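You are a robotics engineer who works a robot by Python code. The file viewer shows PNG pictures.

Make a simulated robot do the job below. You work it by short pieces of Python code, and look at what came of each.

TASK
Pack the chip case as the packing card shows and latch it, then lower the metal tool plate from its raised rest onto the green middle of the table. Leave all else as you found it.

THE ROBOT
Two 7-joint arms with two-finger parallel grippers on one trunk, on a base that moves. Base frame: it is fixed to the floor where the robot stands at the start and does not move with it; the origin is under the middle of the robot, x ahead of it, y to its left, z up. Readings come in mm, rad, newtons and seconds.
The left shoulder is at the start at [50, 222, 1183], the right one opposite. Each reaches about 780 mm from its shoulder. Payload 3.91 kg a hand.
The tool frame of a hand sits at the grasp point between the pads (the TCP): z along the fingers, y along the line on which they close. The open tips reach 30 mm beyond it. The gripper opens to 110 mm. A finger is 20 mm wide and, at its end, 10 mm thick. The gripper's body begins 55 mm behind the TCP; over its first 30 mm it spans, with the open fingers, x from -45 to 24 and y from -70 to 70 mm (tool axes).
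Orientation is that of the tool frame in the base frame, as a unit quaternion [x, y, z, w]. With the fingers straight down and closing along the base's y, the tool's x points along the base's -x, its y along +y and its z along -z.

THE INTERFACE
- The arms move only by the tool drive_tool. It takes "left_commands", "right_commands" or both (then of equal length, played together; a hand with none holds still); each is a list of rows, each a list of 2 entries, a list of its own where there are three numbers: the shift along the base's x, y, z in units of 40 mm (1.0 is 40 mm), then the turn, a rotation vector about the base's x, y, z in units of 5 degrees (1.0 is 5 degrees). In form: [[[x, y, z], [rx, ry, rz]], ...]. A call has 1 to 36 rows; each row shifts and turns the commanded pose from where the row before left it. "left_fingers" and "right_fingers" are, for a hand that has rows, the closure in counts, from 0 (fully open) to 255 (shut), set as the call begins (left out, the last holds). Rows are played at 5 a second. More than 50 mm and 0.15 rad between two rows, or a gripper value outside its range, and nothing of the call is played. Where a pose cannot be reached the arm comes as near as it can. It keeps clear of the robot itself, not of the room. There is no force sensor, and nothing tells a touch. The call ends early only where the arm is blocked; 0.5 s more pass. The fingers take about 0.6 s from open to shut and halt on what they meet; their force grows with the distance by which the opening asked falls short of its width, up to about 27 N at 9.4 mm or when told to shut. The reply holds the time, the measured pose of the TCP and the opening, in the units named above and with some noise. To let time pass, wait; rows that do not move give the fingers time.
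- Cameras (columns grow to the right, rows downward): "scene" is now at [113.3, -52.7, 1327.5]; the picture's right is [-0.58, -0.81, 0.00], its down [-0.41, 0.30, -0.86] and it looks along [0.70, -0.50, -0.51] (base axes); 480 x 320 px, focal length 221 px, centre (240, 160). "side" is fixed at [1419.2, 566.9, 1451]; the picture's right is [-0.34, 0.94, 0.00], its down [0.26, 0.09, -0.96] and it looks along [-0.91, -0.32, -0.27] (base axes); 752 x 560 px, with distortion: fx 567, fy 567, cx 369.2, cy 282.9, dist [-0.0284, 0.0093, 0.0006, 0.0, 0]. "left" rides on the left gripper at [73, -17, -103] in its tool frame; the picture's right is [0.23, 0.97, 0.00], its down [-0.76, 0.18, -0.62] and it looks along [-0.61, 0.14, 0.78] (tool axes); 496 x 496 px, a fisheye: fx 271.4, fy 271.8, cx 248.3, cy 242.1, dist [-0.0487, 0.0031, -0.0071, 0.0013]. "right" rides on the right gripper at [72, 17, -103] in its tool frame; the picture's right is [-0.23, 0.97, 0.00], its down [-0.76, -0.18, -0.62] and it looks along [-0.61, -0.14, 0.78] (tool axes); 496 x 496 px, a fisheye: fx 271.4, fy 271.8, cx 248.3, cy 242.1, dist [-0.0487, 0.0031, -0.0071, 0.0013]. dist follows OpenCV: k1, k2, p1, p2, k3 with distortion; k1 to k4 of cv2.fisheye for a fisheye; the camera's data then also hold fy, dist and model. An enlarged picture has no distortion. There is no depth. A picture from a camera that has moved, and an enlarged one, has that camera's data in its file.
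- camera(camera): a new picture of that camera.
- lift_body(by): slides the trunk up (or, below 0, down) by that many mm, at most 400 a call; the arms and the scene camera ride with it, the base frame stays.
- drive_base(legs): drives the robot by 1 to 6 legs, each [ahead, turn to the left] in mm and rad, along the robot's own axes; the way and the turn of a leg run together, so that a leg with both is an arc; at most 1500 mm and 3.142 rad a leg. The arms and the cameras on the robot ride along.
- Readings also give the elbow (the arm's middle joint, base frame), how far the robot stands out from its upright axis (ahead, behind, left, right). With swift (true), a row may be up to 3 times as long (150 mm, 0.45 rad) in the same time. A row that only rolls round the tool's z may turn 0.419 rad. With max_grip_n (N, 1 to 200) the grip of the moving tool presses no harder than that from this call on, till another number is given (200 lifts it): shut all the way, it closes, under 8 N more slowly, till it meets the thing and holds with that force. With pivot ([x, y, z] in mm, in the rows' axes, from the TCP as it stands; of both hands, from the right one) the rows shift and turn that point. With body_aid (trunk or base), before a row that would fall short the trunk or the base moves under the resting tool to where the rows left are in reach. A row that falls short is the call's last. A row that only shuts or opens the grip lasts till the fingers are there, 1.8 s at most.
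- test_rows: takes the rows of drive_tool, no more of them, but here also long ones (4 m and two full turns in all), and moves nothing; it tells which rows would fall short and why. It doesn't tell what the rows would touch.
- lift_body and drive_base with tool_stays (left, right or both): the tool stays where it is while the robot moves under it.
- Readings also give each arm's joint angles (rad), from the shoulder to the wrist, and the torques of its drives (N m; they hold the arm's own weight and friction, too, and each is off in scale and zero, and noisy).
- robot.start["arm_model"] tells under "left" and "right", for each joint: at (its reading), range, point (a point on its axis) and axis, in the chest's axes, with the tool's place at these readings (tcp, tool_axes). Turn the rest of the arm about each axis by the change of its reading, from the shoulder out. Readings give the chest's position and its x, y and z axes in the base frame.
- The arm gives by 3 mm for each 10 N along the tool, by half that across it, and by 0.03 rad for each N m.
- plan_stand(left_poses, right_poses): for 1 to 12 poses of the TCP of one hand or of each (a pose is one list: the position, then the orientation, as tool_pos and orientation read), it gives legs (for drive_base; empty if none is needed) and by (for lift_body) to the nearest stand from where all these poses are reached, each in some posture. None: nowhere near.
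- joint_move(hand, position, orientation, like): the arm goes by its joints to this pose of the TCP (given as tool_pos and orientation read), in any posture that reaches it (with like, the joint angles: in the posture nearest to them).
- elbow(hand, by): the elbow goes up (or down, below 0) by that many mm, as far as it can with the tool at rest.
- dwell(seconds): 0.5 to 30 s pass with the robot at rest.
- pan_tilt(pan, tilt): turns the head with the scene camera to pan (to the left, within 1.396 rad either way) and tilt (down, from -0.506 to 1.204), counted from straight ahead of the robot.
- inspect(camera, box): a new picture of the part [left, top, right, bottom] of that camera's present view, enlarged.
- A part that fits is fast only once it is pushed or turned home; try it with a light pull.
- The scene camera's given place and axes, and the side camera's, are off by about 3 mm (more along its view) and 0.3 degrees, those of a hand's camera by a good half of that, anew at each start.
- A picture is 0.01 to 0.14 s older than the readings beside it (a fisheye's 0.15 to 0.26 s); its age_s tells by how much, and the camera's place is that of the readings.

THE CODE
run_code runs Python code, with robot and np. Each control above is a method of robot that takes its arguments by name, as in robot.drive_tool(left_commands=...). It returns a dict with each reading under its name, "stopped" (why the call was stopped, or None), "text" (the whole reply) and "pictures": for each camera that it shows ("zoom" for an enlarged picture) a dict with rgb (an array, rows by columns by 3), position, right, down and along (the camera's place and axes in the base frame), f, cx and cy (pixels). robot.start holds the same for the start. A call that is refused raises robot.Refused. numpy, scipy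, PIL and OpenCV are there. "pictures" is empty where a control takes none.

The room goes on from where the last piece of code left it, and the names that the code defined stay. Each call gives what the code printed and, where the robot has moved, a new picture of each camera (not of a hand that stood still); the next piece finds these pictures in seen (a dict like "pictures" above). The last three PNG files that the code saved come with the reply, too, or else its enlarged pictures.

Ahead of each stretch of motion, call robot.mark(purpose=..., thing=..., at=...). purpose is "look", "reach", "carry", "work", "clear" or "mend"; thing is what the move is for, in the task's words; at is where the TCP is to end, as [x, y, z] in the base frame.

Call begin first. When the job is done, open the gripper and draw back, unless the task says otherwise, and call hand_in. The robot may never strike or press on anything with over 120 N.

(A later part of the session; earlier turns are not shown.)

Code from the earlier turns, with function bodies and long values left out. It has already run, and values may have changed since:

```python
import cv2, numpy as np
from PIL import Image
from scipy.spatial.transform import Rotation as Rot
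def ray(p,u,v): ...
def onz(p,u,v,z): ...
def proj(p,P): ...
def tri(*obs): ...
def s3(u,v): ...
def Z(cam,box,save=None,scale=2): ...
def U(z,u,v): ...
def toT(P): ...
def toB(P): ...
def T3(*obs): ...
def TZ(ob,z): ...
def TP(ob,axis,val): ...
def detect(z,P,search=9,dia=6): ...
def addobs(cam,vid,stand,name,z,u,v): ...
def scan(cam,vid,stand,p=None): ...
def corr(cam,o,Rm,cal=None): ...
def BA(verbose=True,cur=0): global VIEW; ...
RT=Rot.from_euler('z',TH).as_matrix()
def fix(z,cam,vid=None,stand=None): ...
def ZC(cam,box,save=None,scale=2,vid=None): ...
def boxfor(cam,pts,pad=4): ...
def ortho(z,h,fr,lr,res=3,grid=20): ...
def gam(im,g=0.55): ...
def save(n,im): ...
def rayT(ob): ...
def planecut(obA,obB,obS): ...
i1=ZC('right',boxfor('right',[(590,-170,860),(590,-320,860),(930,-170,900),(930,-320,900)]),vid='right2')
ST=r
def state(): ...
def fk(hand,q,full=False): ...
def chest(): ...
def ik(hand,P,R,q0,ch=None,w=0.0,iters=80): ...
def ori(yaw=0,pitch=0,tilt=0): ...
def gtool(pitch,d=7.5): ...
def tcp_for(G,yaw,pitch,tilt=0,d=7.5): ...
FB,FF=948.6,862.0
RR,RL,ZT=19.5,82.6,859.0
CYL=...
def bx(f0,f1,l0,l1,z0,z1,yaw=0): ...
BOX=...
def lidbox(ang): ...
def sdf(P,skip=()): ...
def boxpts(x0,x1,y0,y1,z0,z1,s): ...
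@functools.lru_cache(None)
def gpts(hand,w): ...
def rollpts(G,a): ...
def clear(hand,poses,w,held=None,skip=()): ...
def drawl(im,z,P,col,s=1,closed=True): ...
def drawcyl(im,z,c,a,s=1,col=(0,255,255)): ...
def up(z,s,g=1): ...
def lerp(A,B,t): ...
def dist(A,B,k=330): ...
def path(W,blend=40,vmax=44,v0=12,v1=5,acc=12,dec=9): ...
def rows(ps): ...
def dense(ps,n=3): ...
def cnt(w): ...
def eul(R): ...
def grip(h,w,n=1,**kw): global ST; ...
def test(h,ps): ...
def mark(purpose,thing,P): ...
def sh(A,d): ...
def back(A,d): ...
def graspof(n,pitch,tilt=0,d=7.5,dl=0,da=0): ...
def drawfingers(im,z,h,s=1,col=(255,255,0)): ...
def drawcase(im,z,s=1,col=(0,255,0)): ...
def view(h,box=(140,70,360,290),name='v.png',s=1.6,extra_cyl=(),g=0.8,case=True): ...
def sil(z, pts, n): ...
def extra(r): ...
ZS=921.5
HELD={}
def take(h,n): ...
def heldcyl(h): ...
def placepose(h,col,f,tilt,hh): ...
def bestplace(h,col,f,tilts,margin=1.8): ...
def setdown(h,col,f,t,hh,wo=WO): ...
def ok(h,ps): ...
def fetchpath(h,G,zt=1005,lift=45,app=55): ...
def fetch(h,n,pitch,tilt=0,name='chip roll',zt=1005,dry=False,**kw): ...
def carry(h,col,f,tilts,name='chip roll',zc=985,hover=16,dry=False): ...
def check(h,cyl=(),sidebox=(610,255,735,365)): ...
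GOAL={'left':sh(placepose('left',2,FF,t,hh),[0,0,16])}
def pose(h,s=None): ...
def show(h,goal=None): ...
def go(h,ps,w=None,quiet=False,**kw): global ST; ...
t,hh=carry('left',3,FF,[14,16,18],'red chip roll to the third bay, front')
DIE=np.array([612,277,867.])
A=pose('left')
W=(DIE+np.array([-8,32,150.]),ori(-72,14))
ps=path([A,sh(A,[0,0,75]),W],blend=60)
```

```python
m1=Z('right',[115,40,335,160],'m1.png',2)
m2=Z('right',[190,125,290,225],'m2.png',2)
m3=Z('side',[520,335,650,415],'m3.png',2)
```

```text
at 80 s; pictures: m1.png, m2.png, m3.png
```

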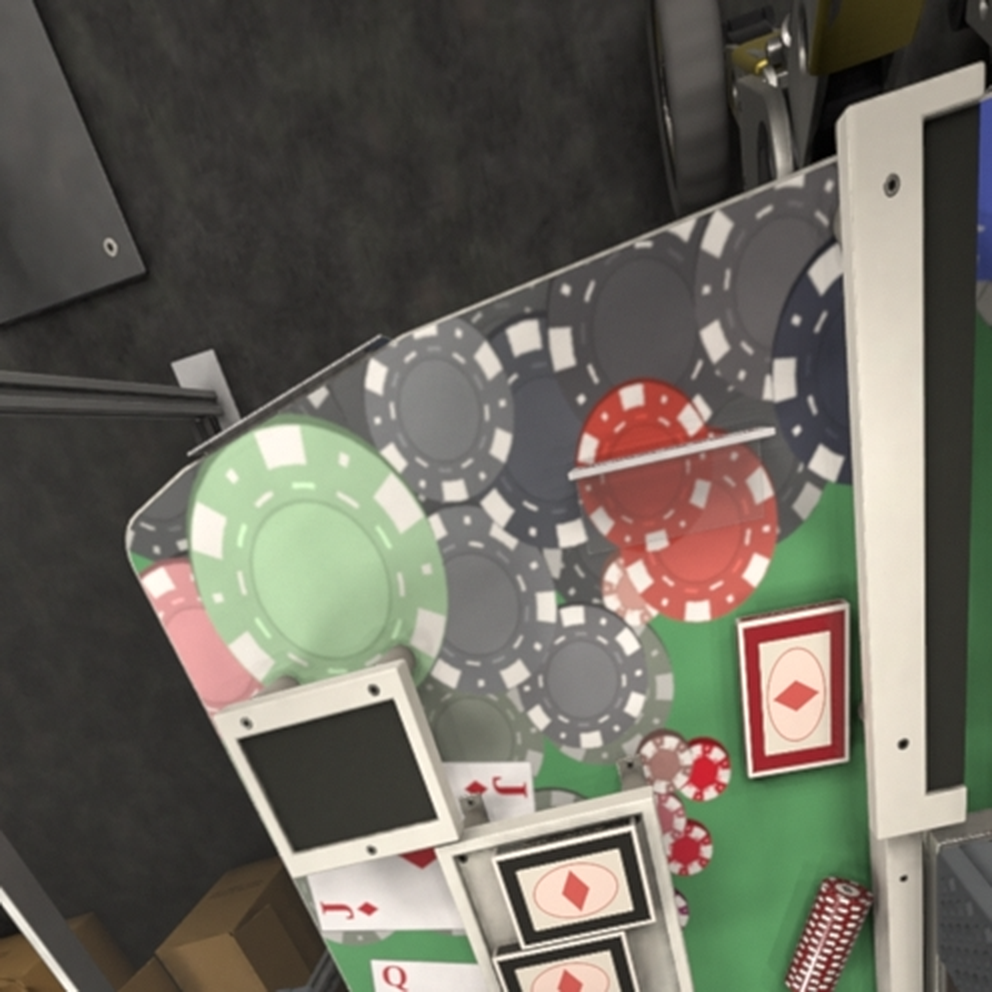

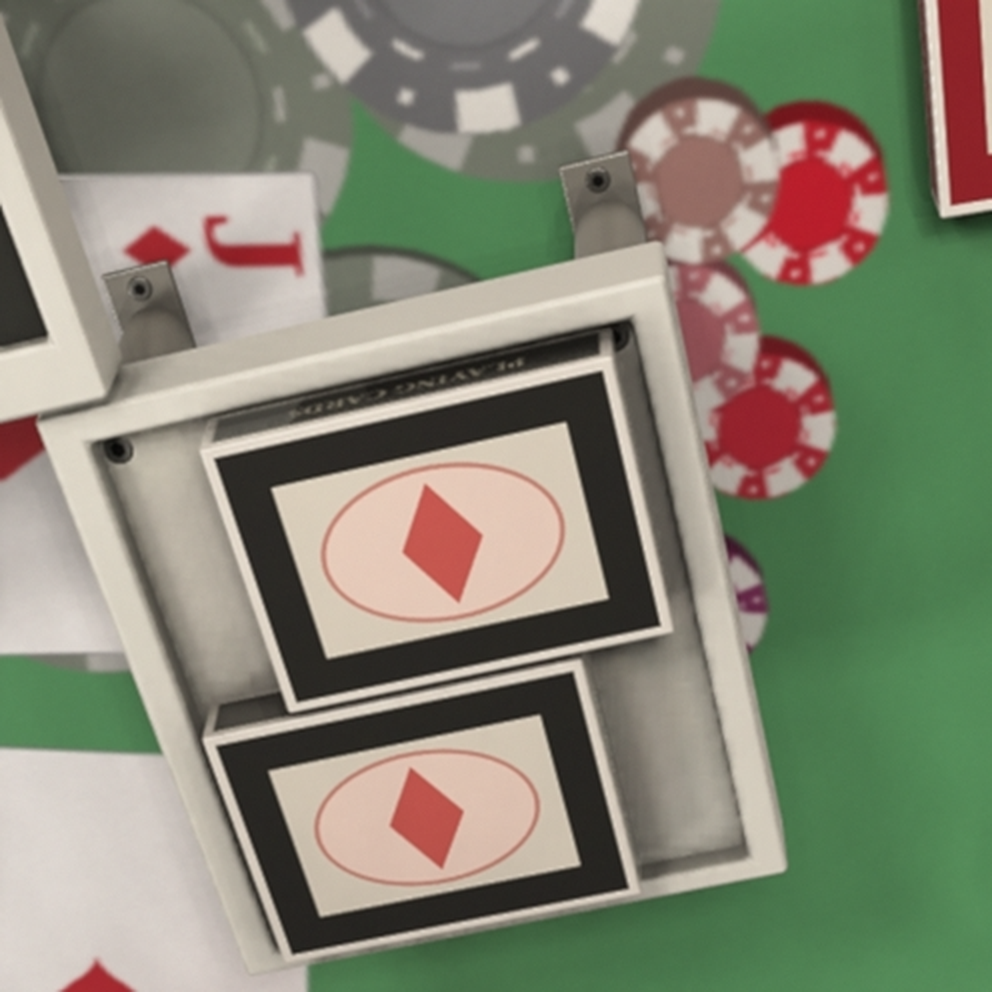

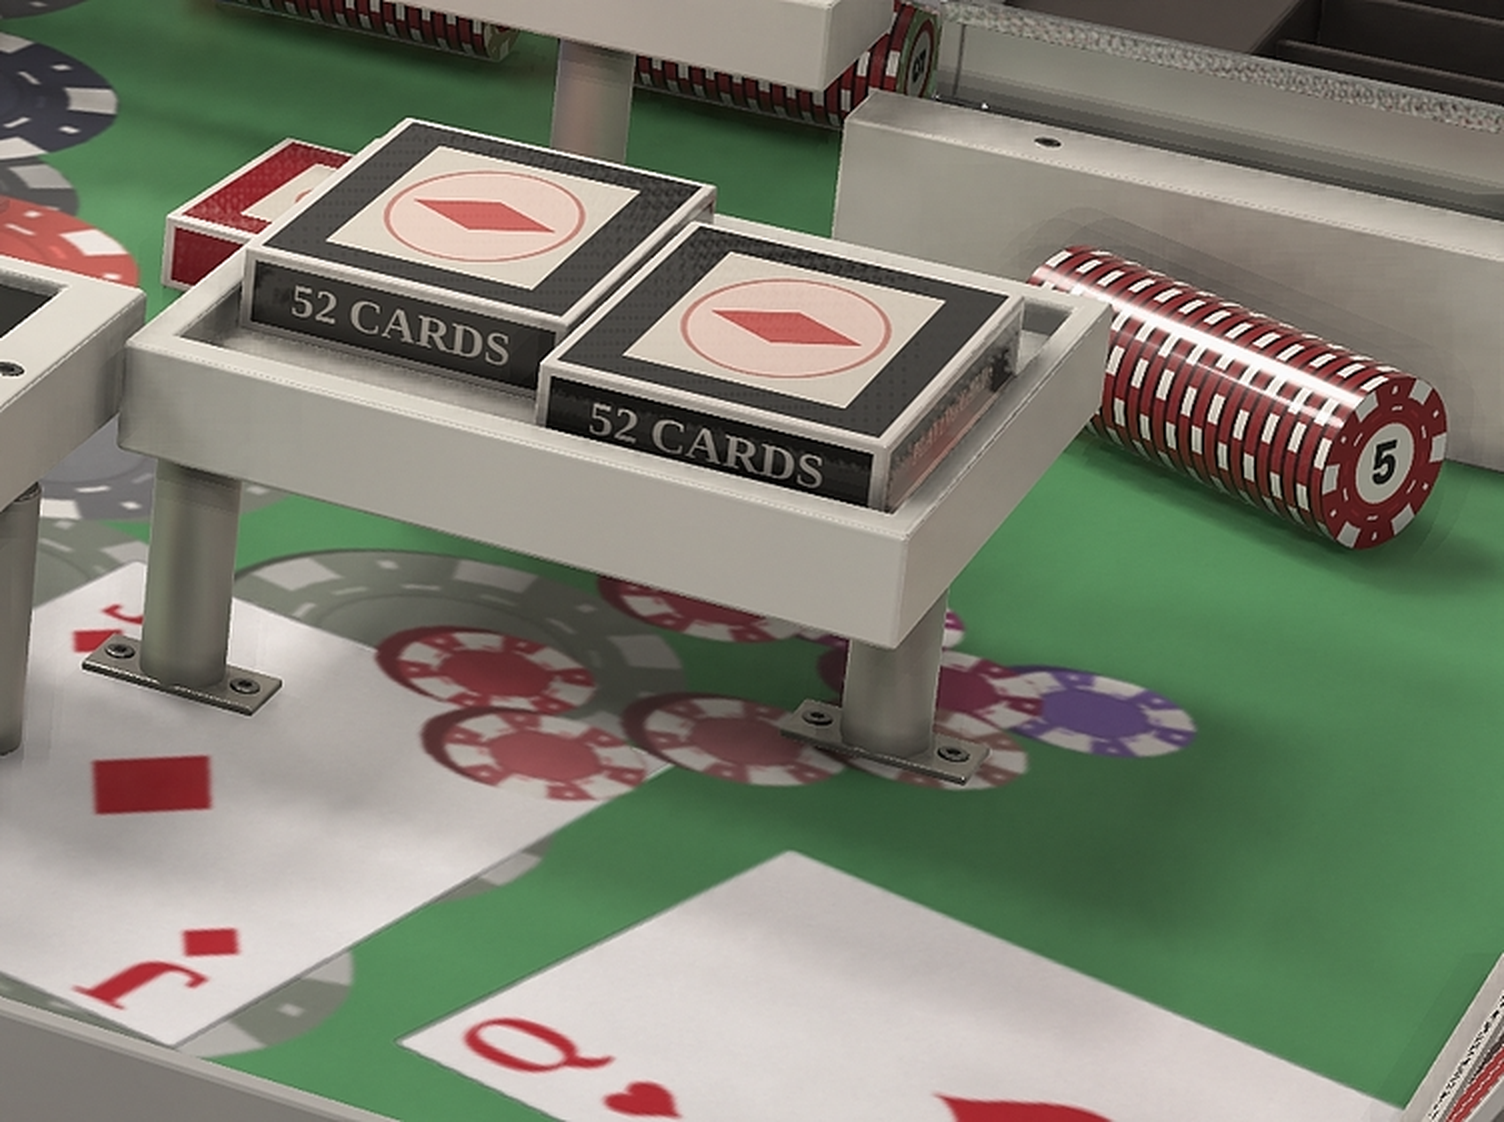

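```python
for p,tl,da,dl in [(22,0,0,0),(22,0,0,-1),(22,-8,0,0),(22,-12,0,0),(22,-8,0,-1),(22,8,0,0)]:
    G=graspof('E2',p,tl,da=da,dl=dl); print(p,tl,da,dl,clear('right',[back(G,x) for x in range(0,90,3)],47,skip=('E2',)))
G=graspof('E2',22,-8); H=back(G,90)
q,e,el,m=ik('right',*H,[1.46,0.68,-1.76,1.52,1.06,-1.5,1.43]); print(q,e,el,m)
A=pose('right'); ps=path([A,H]); print(len(ps)); t_=test('right',ps)
# would the rows keep the arm in its present, elbow-up shoulder branch?
qq=np.array(ST['right_joint angles'])
for P_,R_ in dense(ps,2): qq,e,el,m=ik('right',P_,R_,qq)
print(qq,e,el,m)
```

```text
22 0 0 0 ((-7.1, 'supR'), 2)
22 0 0 -1 ((-6.4, 'supR'), 1)
22 -8 0 0 ((-10.5, 'supR'), 3)
22 -12 0 0 ((-12.0, 'supR'), 2)
22 -8 0 -1 ((-9.9, 'supR'), 2)
22 8 0 0 ((-3.8, 'supR'), 0)
[ 1.577  0.619 -1.653  1.616  1.173 -1.575  1.422] 2.545309662784186e-06 [ 581.878 -387.934 1182.103] 0.43231688693182524
15
test: right hand would fall short: row 12, 13, 14 (row 12: joint 1, 2 at its end (1 is at the shoulder); short by 9.0 mm and 0.017 rad; another posture of the arm reaches the last pose; with body_aid the robot looks for a place from which the rows are in reach)
[-1.152  2.566  0.956  1.622  1.481 -1.24   1.509] 49.94175307118982 [ 568.599 -380.113 1276.861] 0.0
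at 80 s; pictures: scene, side
```

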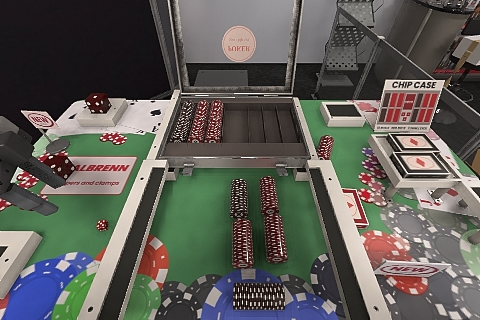

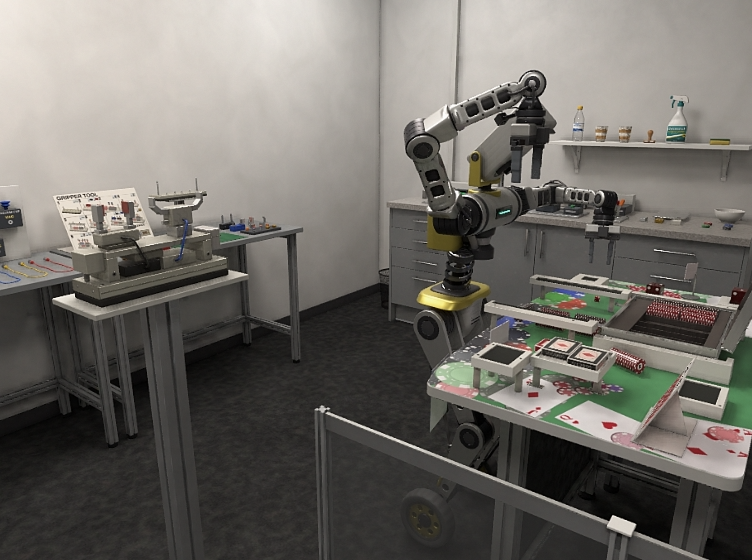

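```python
for p,tl,da,dl in [(6,0,0,0),(6,8,0,0),(6,14,0,0),(6,14,3,0),(6,18,3,0),(3,14,3,0),(10,14,3,0)]:
    G=graspof('E2',p,tl,da=da,dl=dl); print(p,tl,da,dl,clear('right',[back(G,x) for x in range(0,90,3)],47,skip=('E2','table')),clear('right',[G],47))
```

```text
6 0 0 0 ((-4.1, 'supR'), 1) ((-4.0, 'supR'), 0)
6 8 0 0 ((-9.2, 'tray'), 0) ((-9.2, 'tray'), 0)
6 14 0 0 ((-15.6, 'tray'), 0) ((-15.6, 'tray'), 0)
6 14 3 0 ((-16.9, 'tray'), 0) ((-16.9, 'tray'), 0)
6 18 3 0 ((-21.4, 'tray'), 1) ((-20.7, 'tray'), 0)
3 14 3 0 ((-16.3, 'tray'), 1) ((-15.8, 'tray'), 0)
10 14 3 0 ((-15.0, 'tray'), 0) ((-15.0, 'tray'), 0)
at 80 s; pictures: none, as the robot has not moved
```

```python
m2c=fix(m2,'right','right2'); m3c=fix(m3,'side','side2')
for a,b in [((128,345),(40,420)),((905,540),(250,975)),((1110,305),(788,868)),((410,120),(610,360)),((716,188),(672,633)),((697,222),(582,660)),((1022,288),(638,892))]: print(T3(U(m3c,*a),U(m2c,*b)))
print('support outer edge',TZ(U(m3c,850,120),909.2),TZ(U(m3c,1503,262),909.2),'bottom',TZ(U(m3c,1503,467),859), TZ(U(m3c,833,230),859))
print('E2 far face',TZ(U(m3c,1384,462),878.5), CYL['E2'][0]+CYL['E2'][1]*RL/2)
save('o3.png',np.hstack([ortho(i1,909.2,(740,930),(-290,-170),4,10),ortho(i1,878.5,(740,930),(-290,-170),4,10)]))
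```

```text
(array([ 686.1, -485.7,  934.1]), [0.0, 0.0])
(array([ 837.7, -486.1,  934.3]), [0.3, 0.3])
(array([ 837.3, -345. ,  934.1]), [0.2, 0.2])
(array([ 696.8, -359.6,  945.8]), [0.0, 0.0])
(array([ 761.6, -359.5,  946. ]), [0.2, 0.2])
(array([ 764.1, -381. ,  945.8]), [0.2, 0.2])
(array([ 828. , -381.4,  947.4]), [0.4, 0.4])
support outer edge [ 746.3 -203.8  909.2] [ 884.6 -205.1  909.2] bottom [ 889.  -196.4  859. ] [ 730.1 -145.1  859. ]
E2 far face [ 876.  -257.3  878.5] [ 878.34  -257.715  878.5  ]
at 80 s; pictures: o3.png
```

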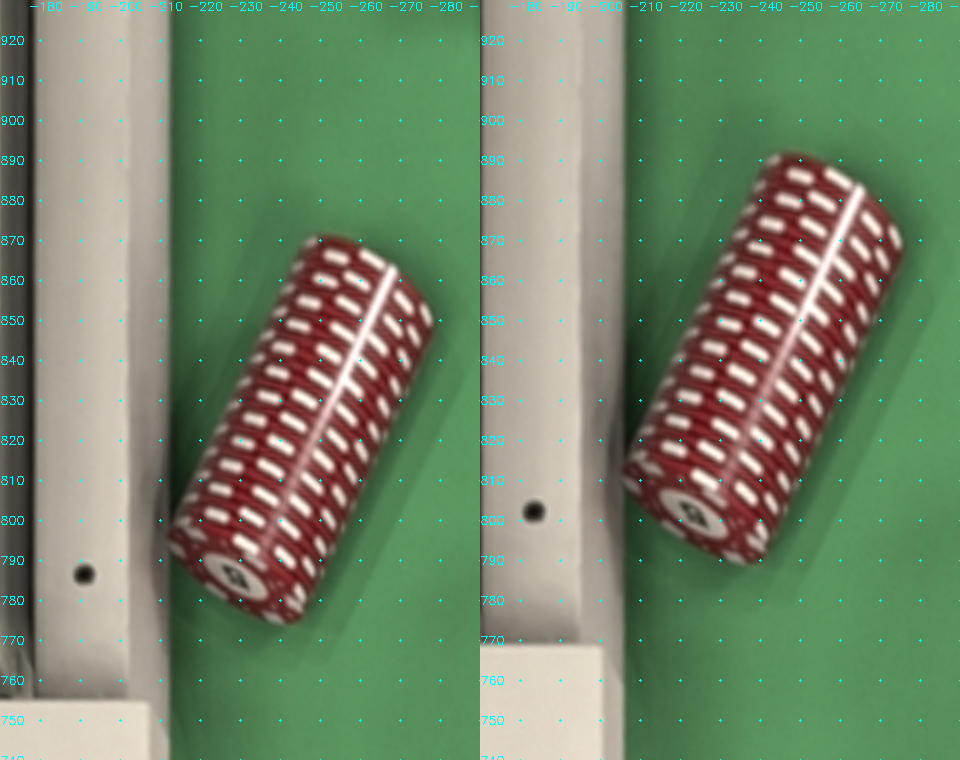

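```python
BOX['tray']=bx(685,839,-487,-344,ZT,935); BOX['traydecks']=bx(695,830,-475,-358,930,947.5)
CYL['E2']=(np.array([839.0,-240.3,878.5]),CYL['E2'][1])
for p,tl,da,dl in [(6,10,0,0),(6,14,0,0),(6,18,0,0),(6,14,3,0),(6,18,3,0),(6,22,3,0),(10,18,3,0),(10,22,3,0),(22,22,3,0),(22,26,3,0)]:
    G=graspof('E2',p,tl,da=da,dl=dl); print(p,tl,da,dl,clear('right',[back(G,x) for x in range(0,90,3)],46,skip=('E2','table')),clear('right',[G],46,skip=('E2','supR')))
```

```text
6 10 0 0 ((0.1, 'supR'), 0) ((6.4, 'table'), 0)
6 14 0 0 ((1.8, 'supR'), 0) ((4.2, 'table'), 0)
6 18 0 0 ((3.7, 'supR'), 0) ((2.2, 'table'), 0)
6 14 3 0 ((3.1, 'supR'), 0) ((4.2, 'table'), 0)
6 18 3 0 ((3.5, 'tray'), 0) ((2.2, 'table'), 0)
6 22 3 0 ((-0.8, 'tray'), 1) ((0.0, 'tray'), 0)
10 18 3 0 ((4.2, 'supR'), 0) ((2.2, 'table'), 0)
10 22 3 0 ((0.7, 'tray'), 1) ((0.2, 'table'), 0)
22 22 3 0 ((3.8, 'supR'), 0) ((0.2, 'table'), 0)
22 26 3 0 ((2.7, 'tray'), 2) ((-1.7, 'table'), 0)
at 80 s; pictures: none, as the robot has not moved
```

```python
G=graspof('E2',10,17,da=3,d=6.5); H=back(G,170)
print(clear('right',[back(G,x) for x in range(0,170,3)],46,skip=('E2',)),clear('right',[back(G,x) for x in range(95,170,5)],110))
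q,e,el,m=ik('right',*H,[1.577,0.619,-1.653,1.616,1.173,-1.575,1.422],w=0.0); print(q,e,el,m,H[0])
def jmove(h,A,like):
    global ST
    ST=robot.joint_move(hand=h,position=list(map(float,toB(A[0]))),orientation=list(map(float,Rot.from_matrix(RT@A[1]).as_quat())),like=list(map(float,like)))
    bad=extra(ST); GOAL[h]=None if bad else A; show(h,A)
    if bad: raise RuntimeError('short')
mark('reach','red chip roll right of the case',G[0])
jmove('right',H,q)
go('right',path([pose('right'),back(G,50)],vmax=26,v0=10),46)
v=view('right',case=False)
```

```text
((3.6, 'table'), 0) ((26.8, 'tray'), 0)
[ 1.6    1.021 -1.417  1.684  1.581 -1.404  1.13 ] 9.325975455267233e-07 [ 500.575 -475.489 1190.34 ] 0.6029820596836721 [ 787.455 -278.444 1062.3  ]
right T[ 787.4 -278.9 1062.7] ypt[-24.66  10.37  16.79] w=109.9 elbow[ 500. -474. 1187.] q[ 1.55  1.01 -1.35  1.69  1.55 -1.43  1.14] cz1184.1 err[-0.1 -0.4  0.4] [-0.3 -0.2 -0.1]
right T[ 820.6 -254.9  948.2] ypt[-24.65  10.25  17.08] w=45.6 elbow[ 527. -449. 1143.] q[ 1.38  0.89 -1.46  1.54  1.42 -1.18  1.12] cz1180.0 err[-0.2  0.9 -1.1] [-0.  -0.3 -0. ]
at 86 s; pictures: scene, right, side, v.png
```

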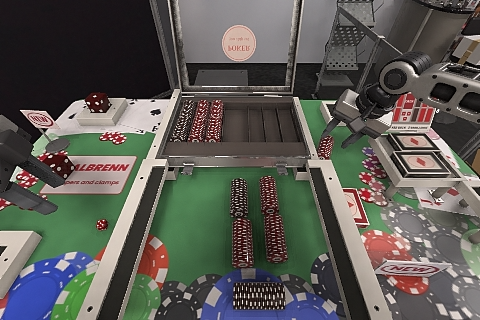

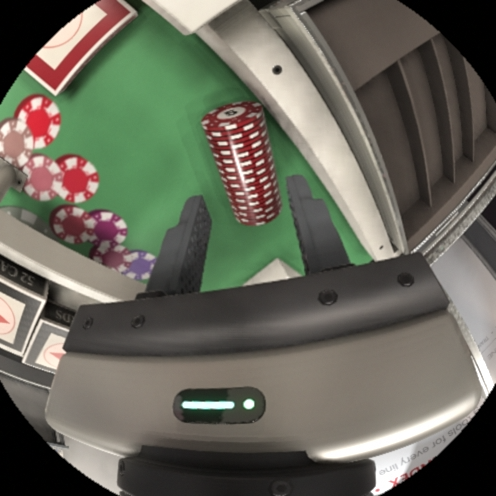

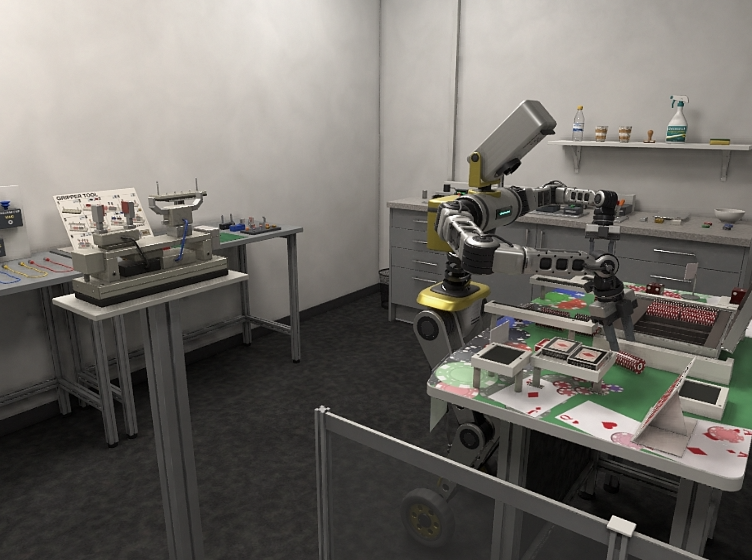

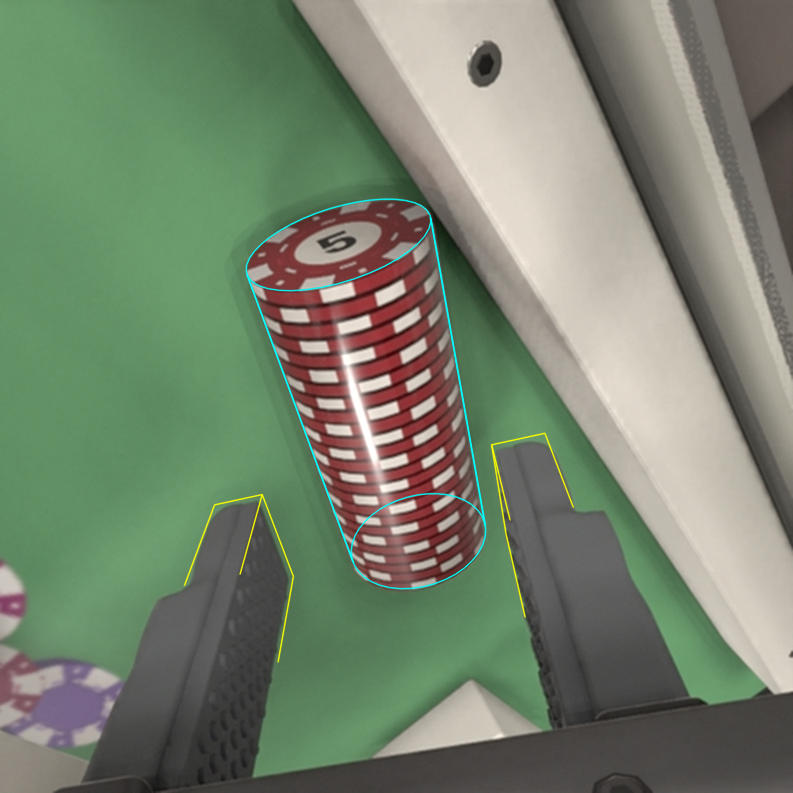

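```python
def carry(h,col,f,tilts,name='chip roll',zc=985,hover=16,dry=False,off=(0,0),b0=60):
    n,g,at=HELD[h]; t,hh=bestplace(h,col,f,tilts); PL=placepose(h,col,f,t,hh); HV=sh(PL,[0,0,hover]); A=pose(h)
    dz=zc-heldcyl(h)[0][2]; B=sh(PL,[0,0,zc-ZS-hh])
    ps=path([A,sh(A,[off[0],off[1],dz+8]),sh(B,[0,0,8]),HV],blend=[b0,32]); D=dense(ps)
    c=clear(h,D[9:],39,rollpts(g,at)); c0=clear(h,D[:9],39); print('tilt',t,'h',hh,'rows',len(ps)-1,'clear',c,c0,len(D))
    if min(c[0][0][0],c[1][0][0],c0[0][0])<2: raise RuntimeError('too tight')
    ok(h,ps+[PL])
    if dry: return t,hh
    mark('carry',name,PL[0]); go(h,ps); return t,hh
go('right',path([pose('right'),G],vmax=20,v1=4,dec=6)); grip('right',0); take('right','E2')
t,hh=carry('right',7,FF,[-10,-12,-14,-16],'red chip roll to the rightmost bay, front',off=(0,-14),b0=45)
check('right',[heldcyl('right')])
```

```text
right T[ 834.8 -246.9  902.1] ypt[-24.91   9.71  16.82] w=45.6 elbow[ 539. -433. 1121.] q[ 1.3   0.8  -1.48  1.42  1.39 -1.1   1.08] cz1180.1 err[ 0.1 -0.6 -0.1] [-0.   0.3 -0.1]
right width 38.5
tilt -14 h 12.5 rows 12 clear (((17.5, 'div6'), 27), ((8.0, 'blkF'), 27)) ((4.7, 'table'), 0) 37
right T[ 858.9 -136.8  974.6] ypt[ -0.03  10.12 -13.94] w=38.5 elbow[ 619. -289. 1179.] q[ 1.56  0.26 -1.66  1.09  1.31 -1.55  0.82] cz1184.5 err[-1.9 -0.9  0.5] [ 0.1 -0.2  0. ]
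at 91 s; pictures: scene, right, side, v.png
```

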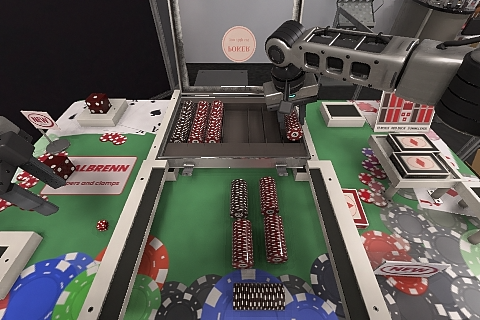

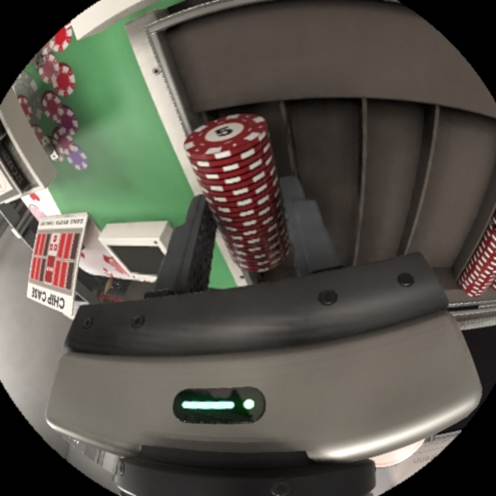

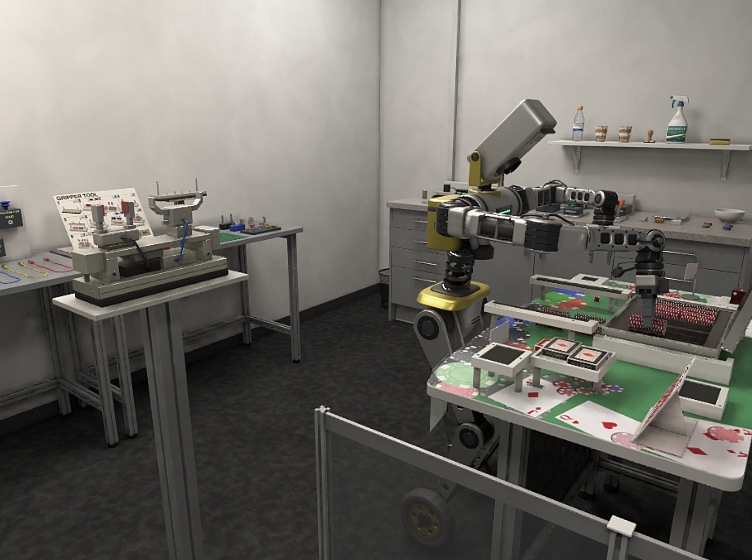

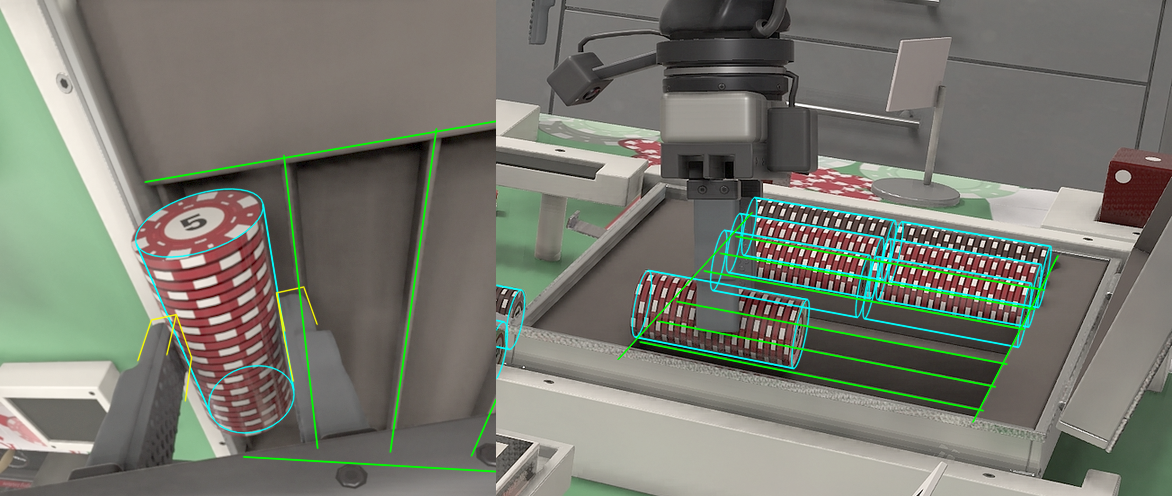

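```python
n1=Z('right',[60,245,160,325])
setdown('right',7,FF-0.5,t,hh)
fetch('right','B4',25,0,'red chip roll')
n2=Z('right',[40,120,460,330])
t,hh=carry('right',7,FB,[-10,-12,-14,-16],'red chip roll to the rightmost bay, back',zc=990)
check('right',[heldcyl('right')])
save('n.png',np.hstack([up(n1,1.3),up(n2,1.3,0.7)]))
```

```text
right T[ 862.1 -134.6  958. ] ypt[  0.04   9.53 -13.96] w=38.5 elbow[ 618. -286. 1168.] q[ 1.53  0.25 -1.66  1.06  1.3  -1.53  0.82] cz1184.5 err[ 1.8  1.3 -0.1] [ 0.   0.4 -0.1]
roll at [ 862.2 -141.3  933.9]
right width 45.4
B4 rows 15 clear ((10.6, 'B3'), 38) ((3.2, 'B4'), 10) 46
test: right hand would fall short: row 10 (row 10: joint 4 at its end (1 is at the shoulder); short by 11.0 mm and 0.017 rad; another posture of the arm reaches the last pose; with body_aid the robot looks for a place from which the rows are in reach)
Traceback (most recent call last):
  File "code55", line 4, in <module>
    fetch('right','B4',25,0,'red chip roll')
    ~~~~~^^^^^^^^^^^^^^^^^^^^^^^^^^^^^^^^^^^
  File "code37", line 13, in fetch
    ok(h,ps)
    ~~^^^^^^
  File "code37", line 5, in ok
    if 'every row is in reach' not in t['text']: print('test:',t['text'][:700]); raise RuntimeError('not in reach')
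                                                                                 ^^^^^^^^^^^^^^^^^^^^^^^^^^^^^^^^^^
RuntimeError: not in reach
at 93 s; pictures: scene, right, side, 215_zoom.png
```

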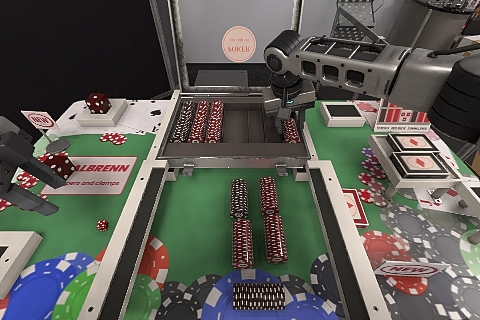

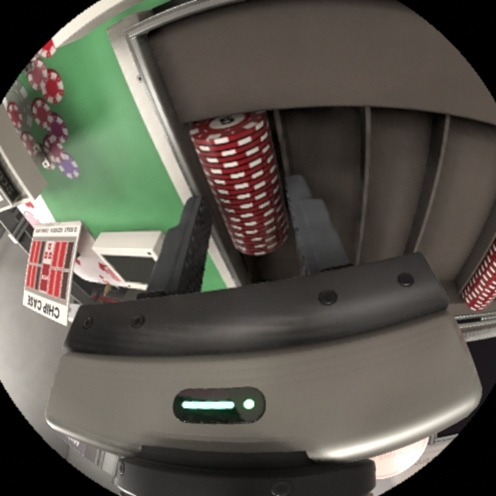

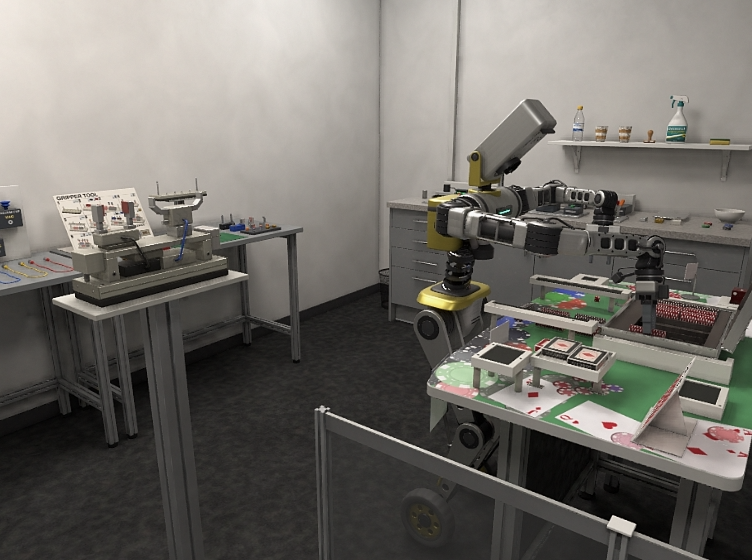

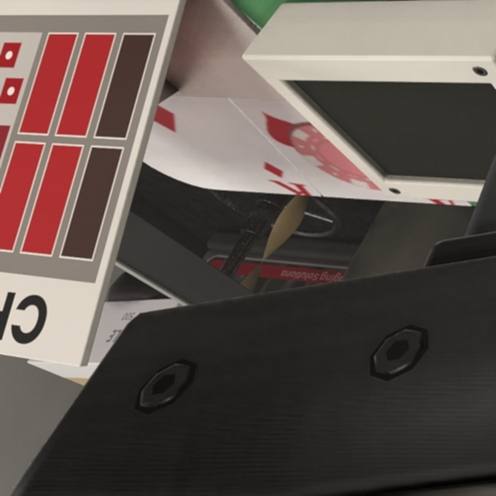

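```python
def fetchpath(h,G,zt=1005,lift=45,app=55):
    A=pose(h); A1=sh(A,[0,0,max(lift,zt-A[0][2])])
    y=G[1][:,1]; u=np.array([0,0,1.])-y*y[2]; u/=u[2]
    return path([A,A1,sh(G,u*(zt-G[0][2])),G],blend=[45,62],v1=5,dec=7)
fetch('right','B4',24,-4,'red chip roll')
n2=Z('right',[40,120,460,330])
t,hh=carry('right',7,FB,[-10,-12,-14,-16],'red chip roll to the rightmost bay, back',zc=990)
check('right',[heldcyl('right')])
save('n.png',up(n2,1.6,0.7))
```

```text
B4 rows 14 clear ((8.4, 'B3'), 35) ((3.2, 'B4'), 10) 43
right T[578.3 -75.3 900.4] ypt[-0.19 23.71 -4.19] w=45.4 elbow[ 601. -330. 1123.] q[ 1.38  0.4  -1.88  2.33  0.83 -1.66  1.99] cz1184.0 err[ 1.8  0.6 -2. ] [-0.2  0.3 -0.2]
right width 38.2
tilt -14 h 14.5 rows 16 clear (((17.6, 'div6'), 39), ((4.5, 'E2'), 35)) ((9.3, 'table'), 0) 49
right T[ 938.1 -137.1  973.4] ypt[ -0.03  23.95 -13.89] w=38.2 elbow[ 620. -256. 1174.] q[ 1.52  0.14 -1.66  0.79  1.15 -1.3   0.69] cz1187.3 err[-1.6 -0.8 -1.2] [ 0.1 -0.1 -0. ]
at 100 s; pictures: scene, right, side, v.png, n.png
```

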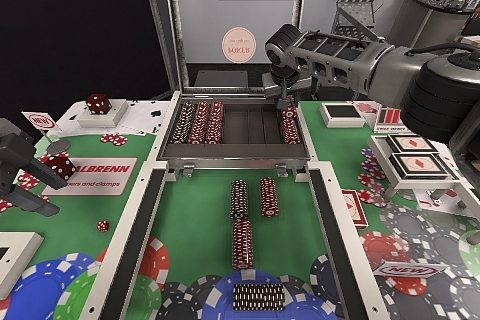

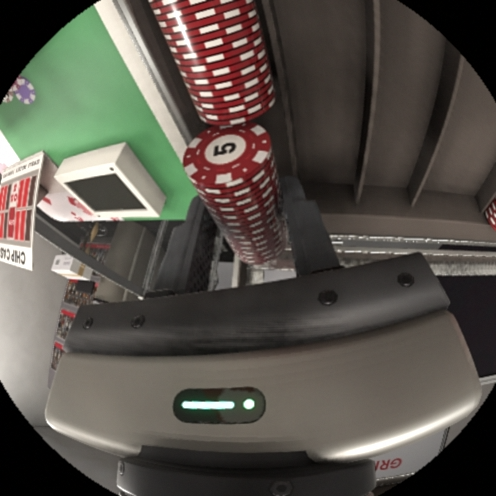

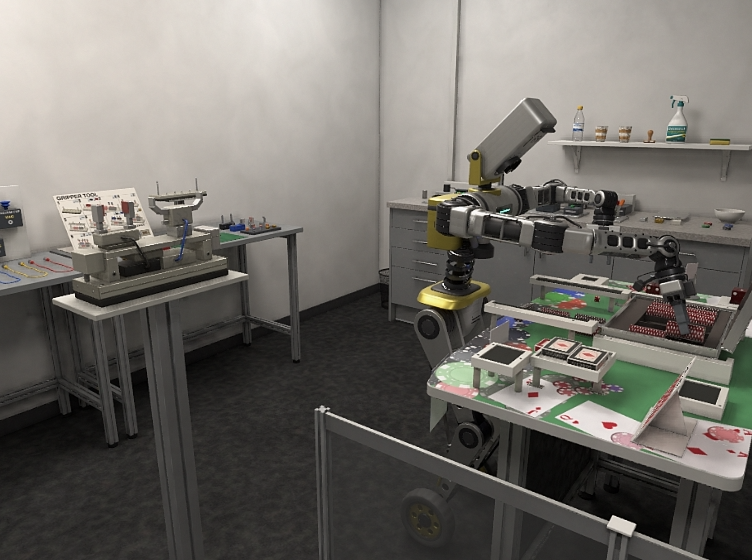

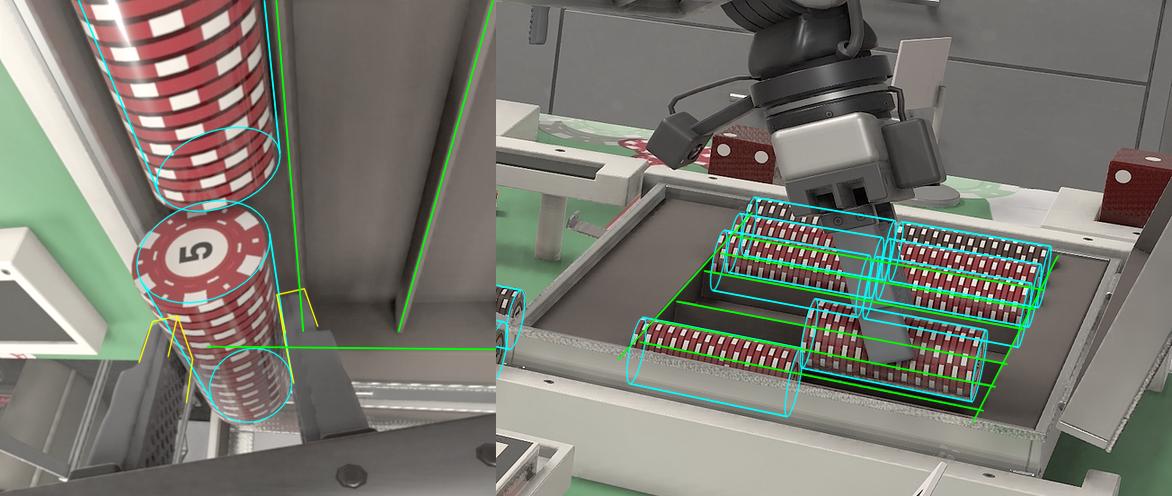

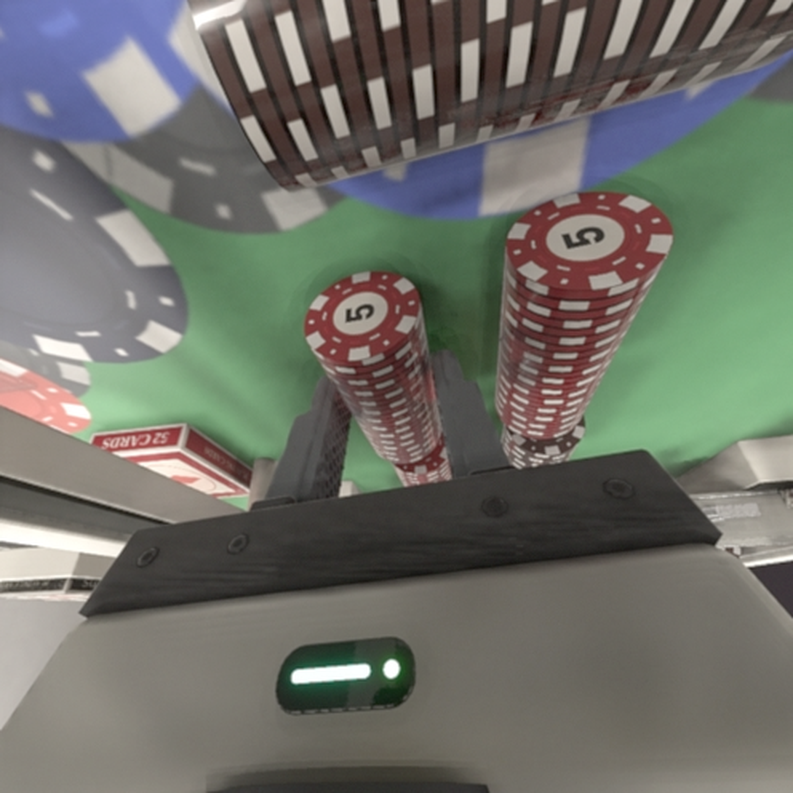

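```python
setdown('right',7,FB+0.3,t,hh)
fetch('right','A4',28,-5,'red chip roll')
n2=Z('right',[120,130,420,300])
t,hh=carry('right',6,FB,[-14,-16,-18],'red chip roll to the sixth bay, back',zc=990,b0=45,off=(-10,0))
check('right',[heldcyl('right')])
save('n.png',up(n2,1.6,0.7))
```

```text
right T[ 940.6 -137.3  958.8] ypt[ -0.06  24.04 -13.95] w=38.2 elbow[ 621. -256. 1164.] q[ 1.5   0.13 -1.66  0.77  1.13 -1.27  0.69] cz1187.3 err[ 0.5 -1.   0.2] [ 0.  -0.2 -0. ]
roll at [ 949.2 -142.3  936.1]
right width 45.1
A4 rows 14 clear ((9.2, 'table'), 35) ((3.1, 'A4'), 10) 43
right T[676.9 -72.5 902.1] ypt[ 0.2  27.8  -5.12] w=45.1 elbow[ 601. -340. 1134.] q[ 1.42  0.44 -1.82  2.07  0.82 -1.52  1.72] cz1181.3 err[ 0.9 -0.5  0. ] [-0.1  0.2  0.2]
right width 37.9
tilt -18 h 15.5 rows 14 clear (((16.7, 'B4'), 33), ((4.6, 'latchR'), 0)) ((9.5, 'table'), 0) 43
right T[937.9 -91.5 974.3] ypt[ -0.05  27.69 -18.11] w=38.0 elbow[ 623. -213. 1164.] q[ 1.52  0.01 -1.7   0.74  1.06 -1.3   0.76] cz1185.4 err[-0.7 -1.1 -1.3] [-0.1  0.2 -0.1]
at 109 s; pictures: scene, right, side, v.png, n.png
```

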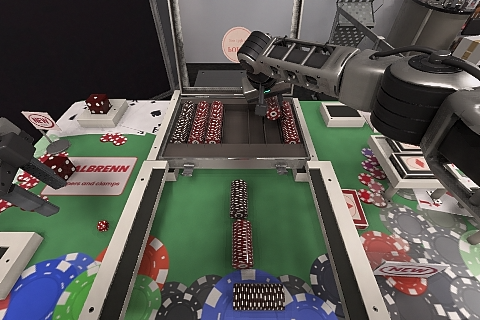

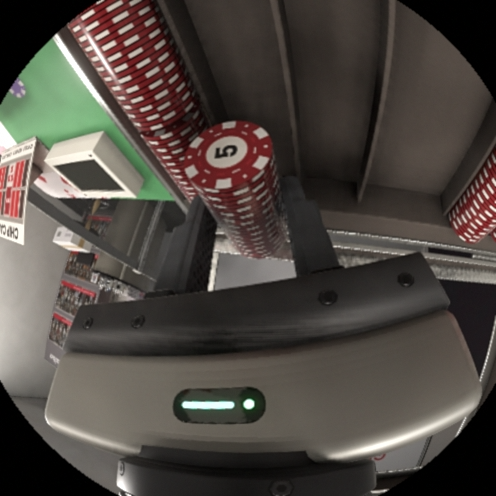

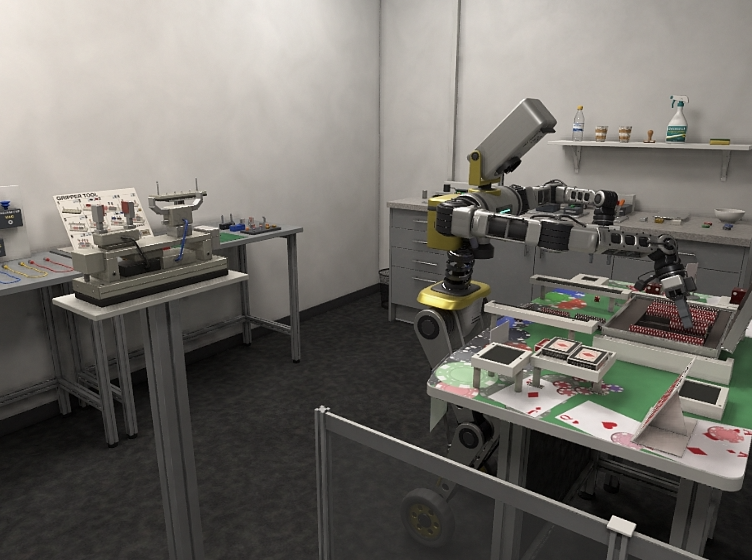

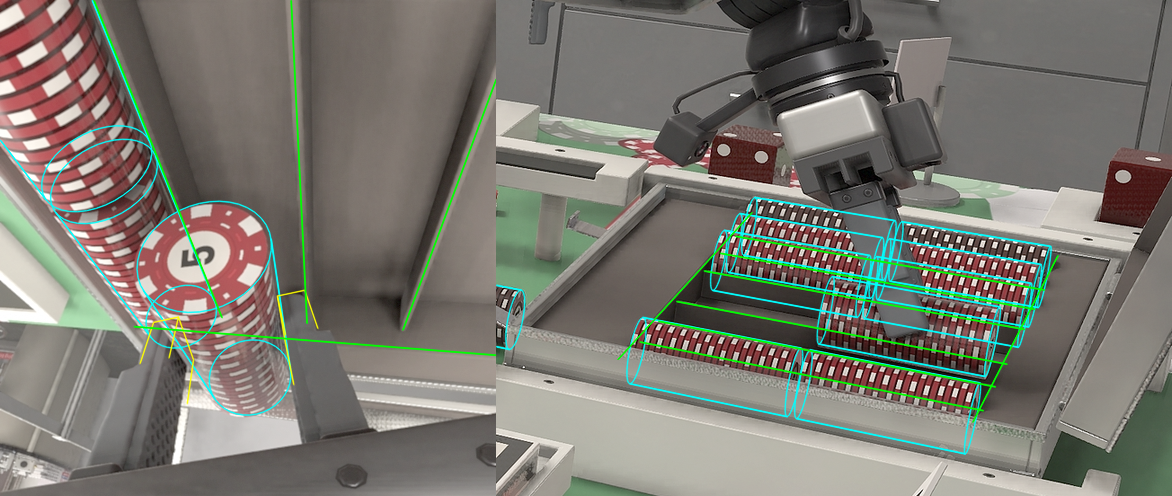

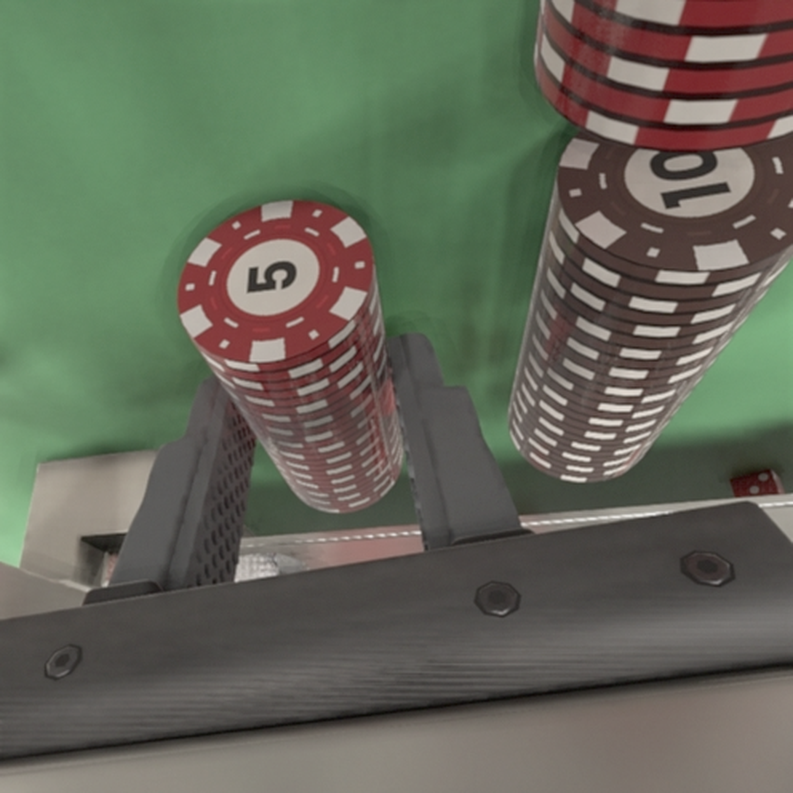

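```python
n2c=fix(n2,'right'); n2c['scale']=1.6
print('cam',toT(n2c['position']))
print('die bottom corners',TZ(U(n2c,730,480),859),TZ(U(n2c,775,469),859))
print('case bottom edge',TP(U(n2c,560,517),0,757),TP(U(n2c,740,499),0,757),TP(U(n2c,300,535),0,757))
print('support foot',TZ(U(n2c,38,463),859),TZ(U(n2c,152,452),859))
save('n.png',np.array(Image.fromarray(gam(n2['rgb'][265:345,400:496],0.6)).resize((768,640),Image.LANCZOS)))
setdown('right',6,FB,t,hh)
```

```text
cam [561.842 -50.803 958.697]
die bottom corners [839.1  89.8 859. ] [829.7 104.1 859. ]
case bottom edge [757.   -6.  896.6] [757.   49.3 895.3] [757.  -96.  895.8]
support foot [ 748.7 -204.   859. ] [ 749.9 -154.4  859. ]
right T[938.9 -90.8 960.4] ypt[  0.12  27.74 -18.06] w=38.0 elbow[ 622. -212. 1160.] q[ 1.5   0.   -1.7   0.72  1.05 -1.28  0.77] cz1185.4 err[ 0.3 -0.3  0.8] [-0.1  0.2  0.1]
roll at [948.7 -97.9 937.4]
right width 45.2
at 110 s; pictures: scene, right, side, n.png
```

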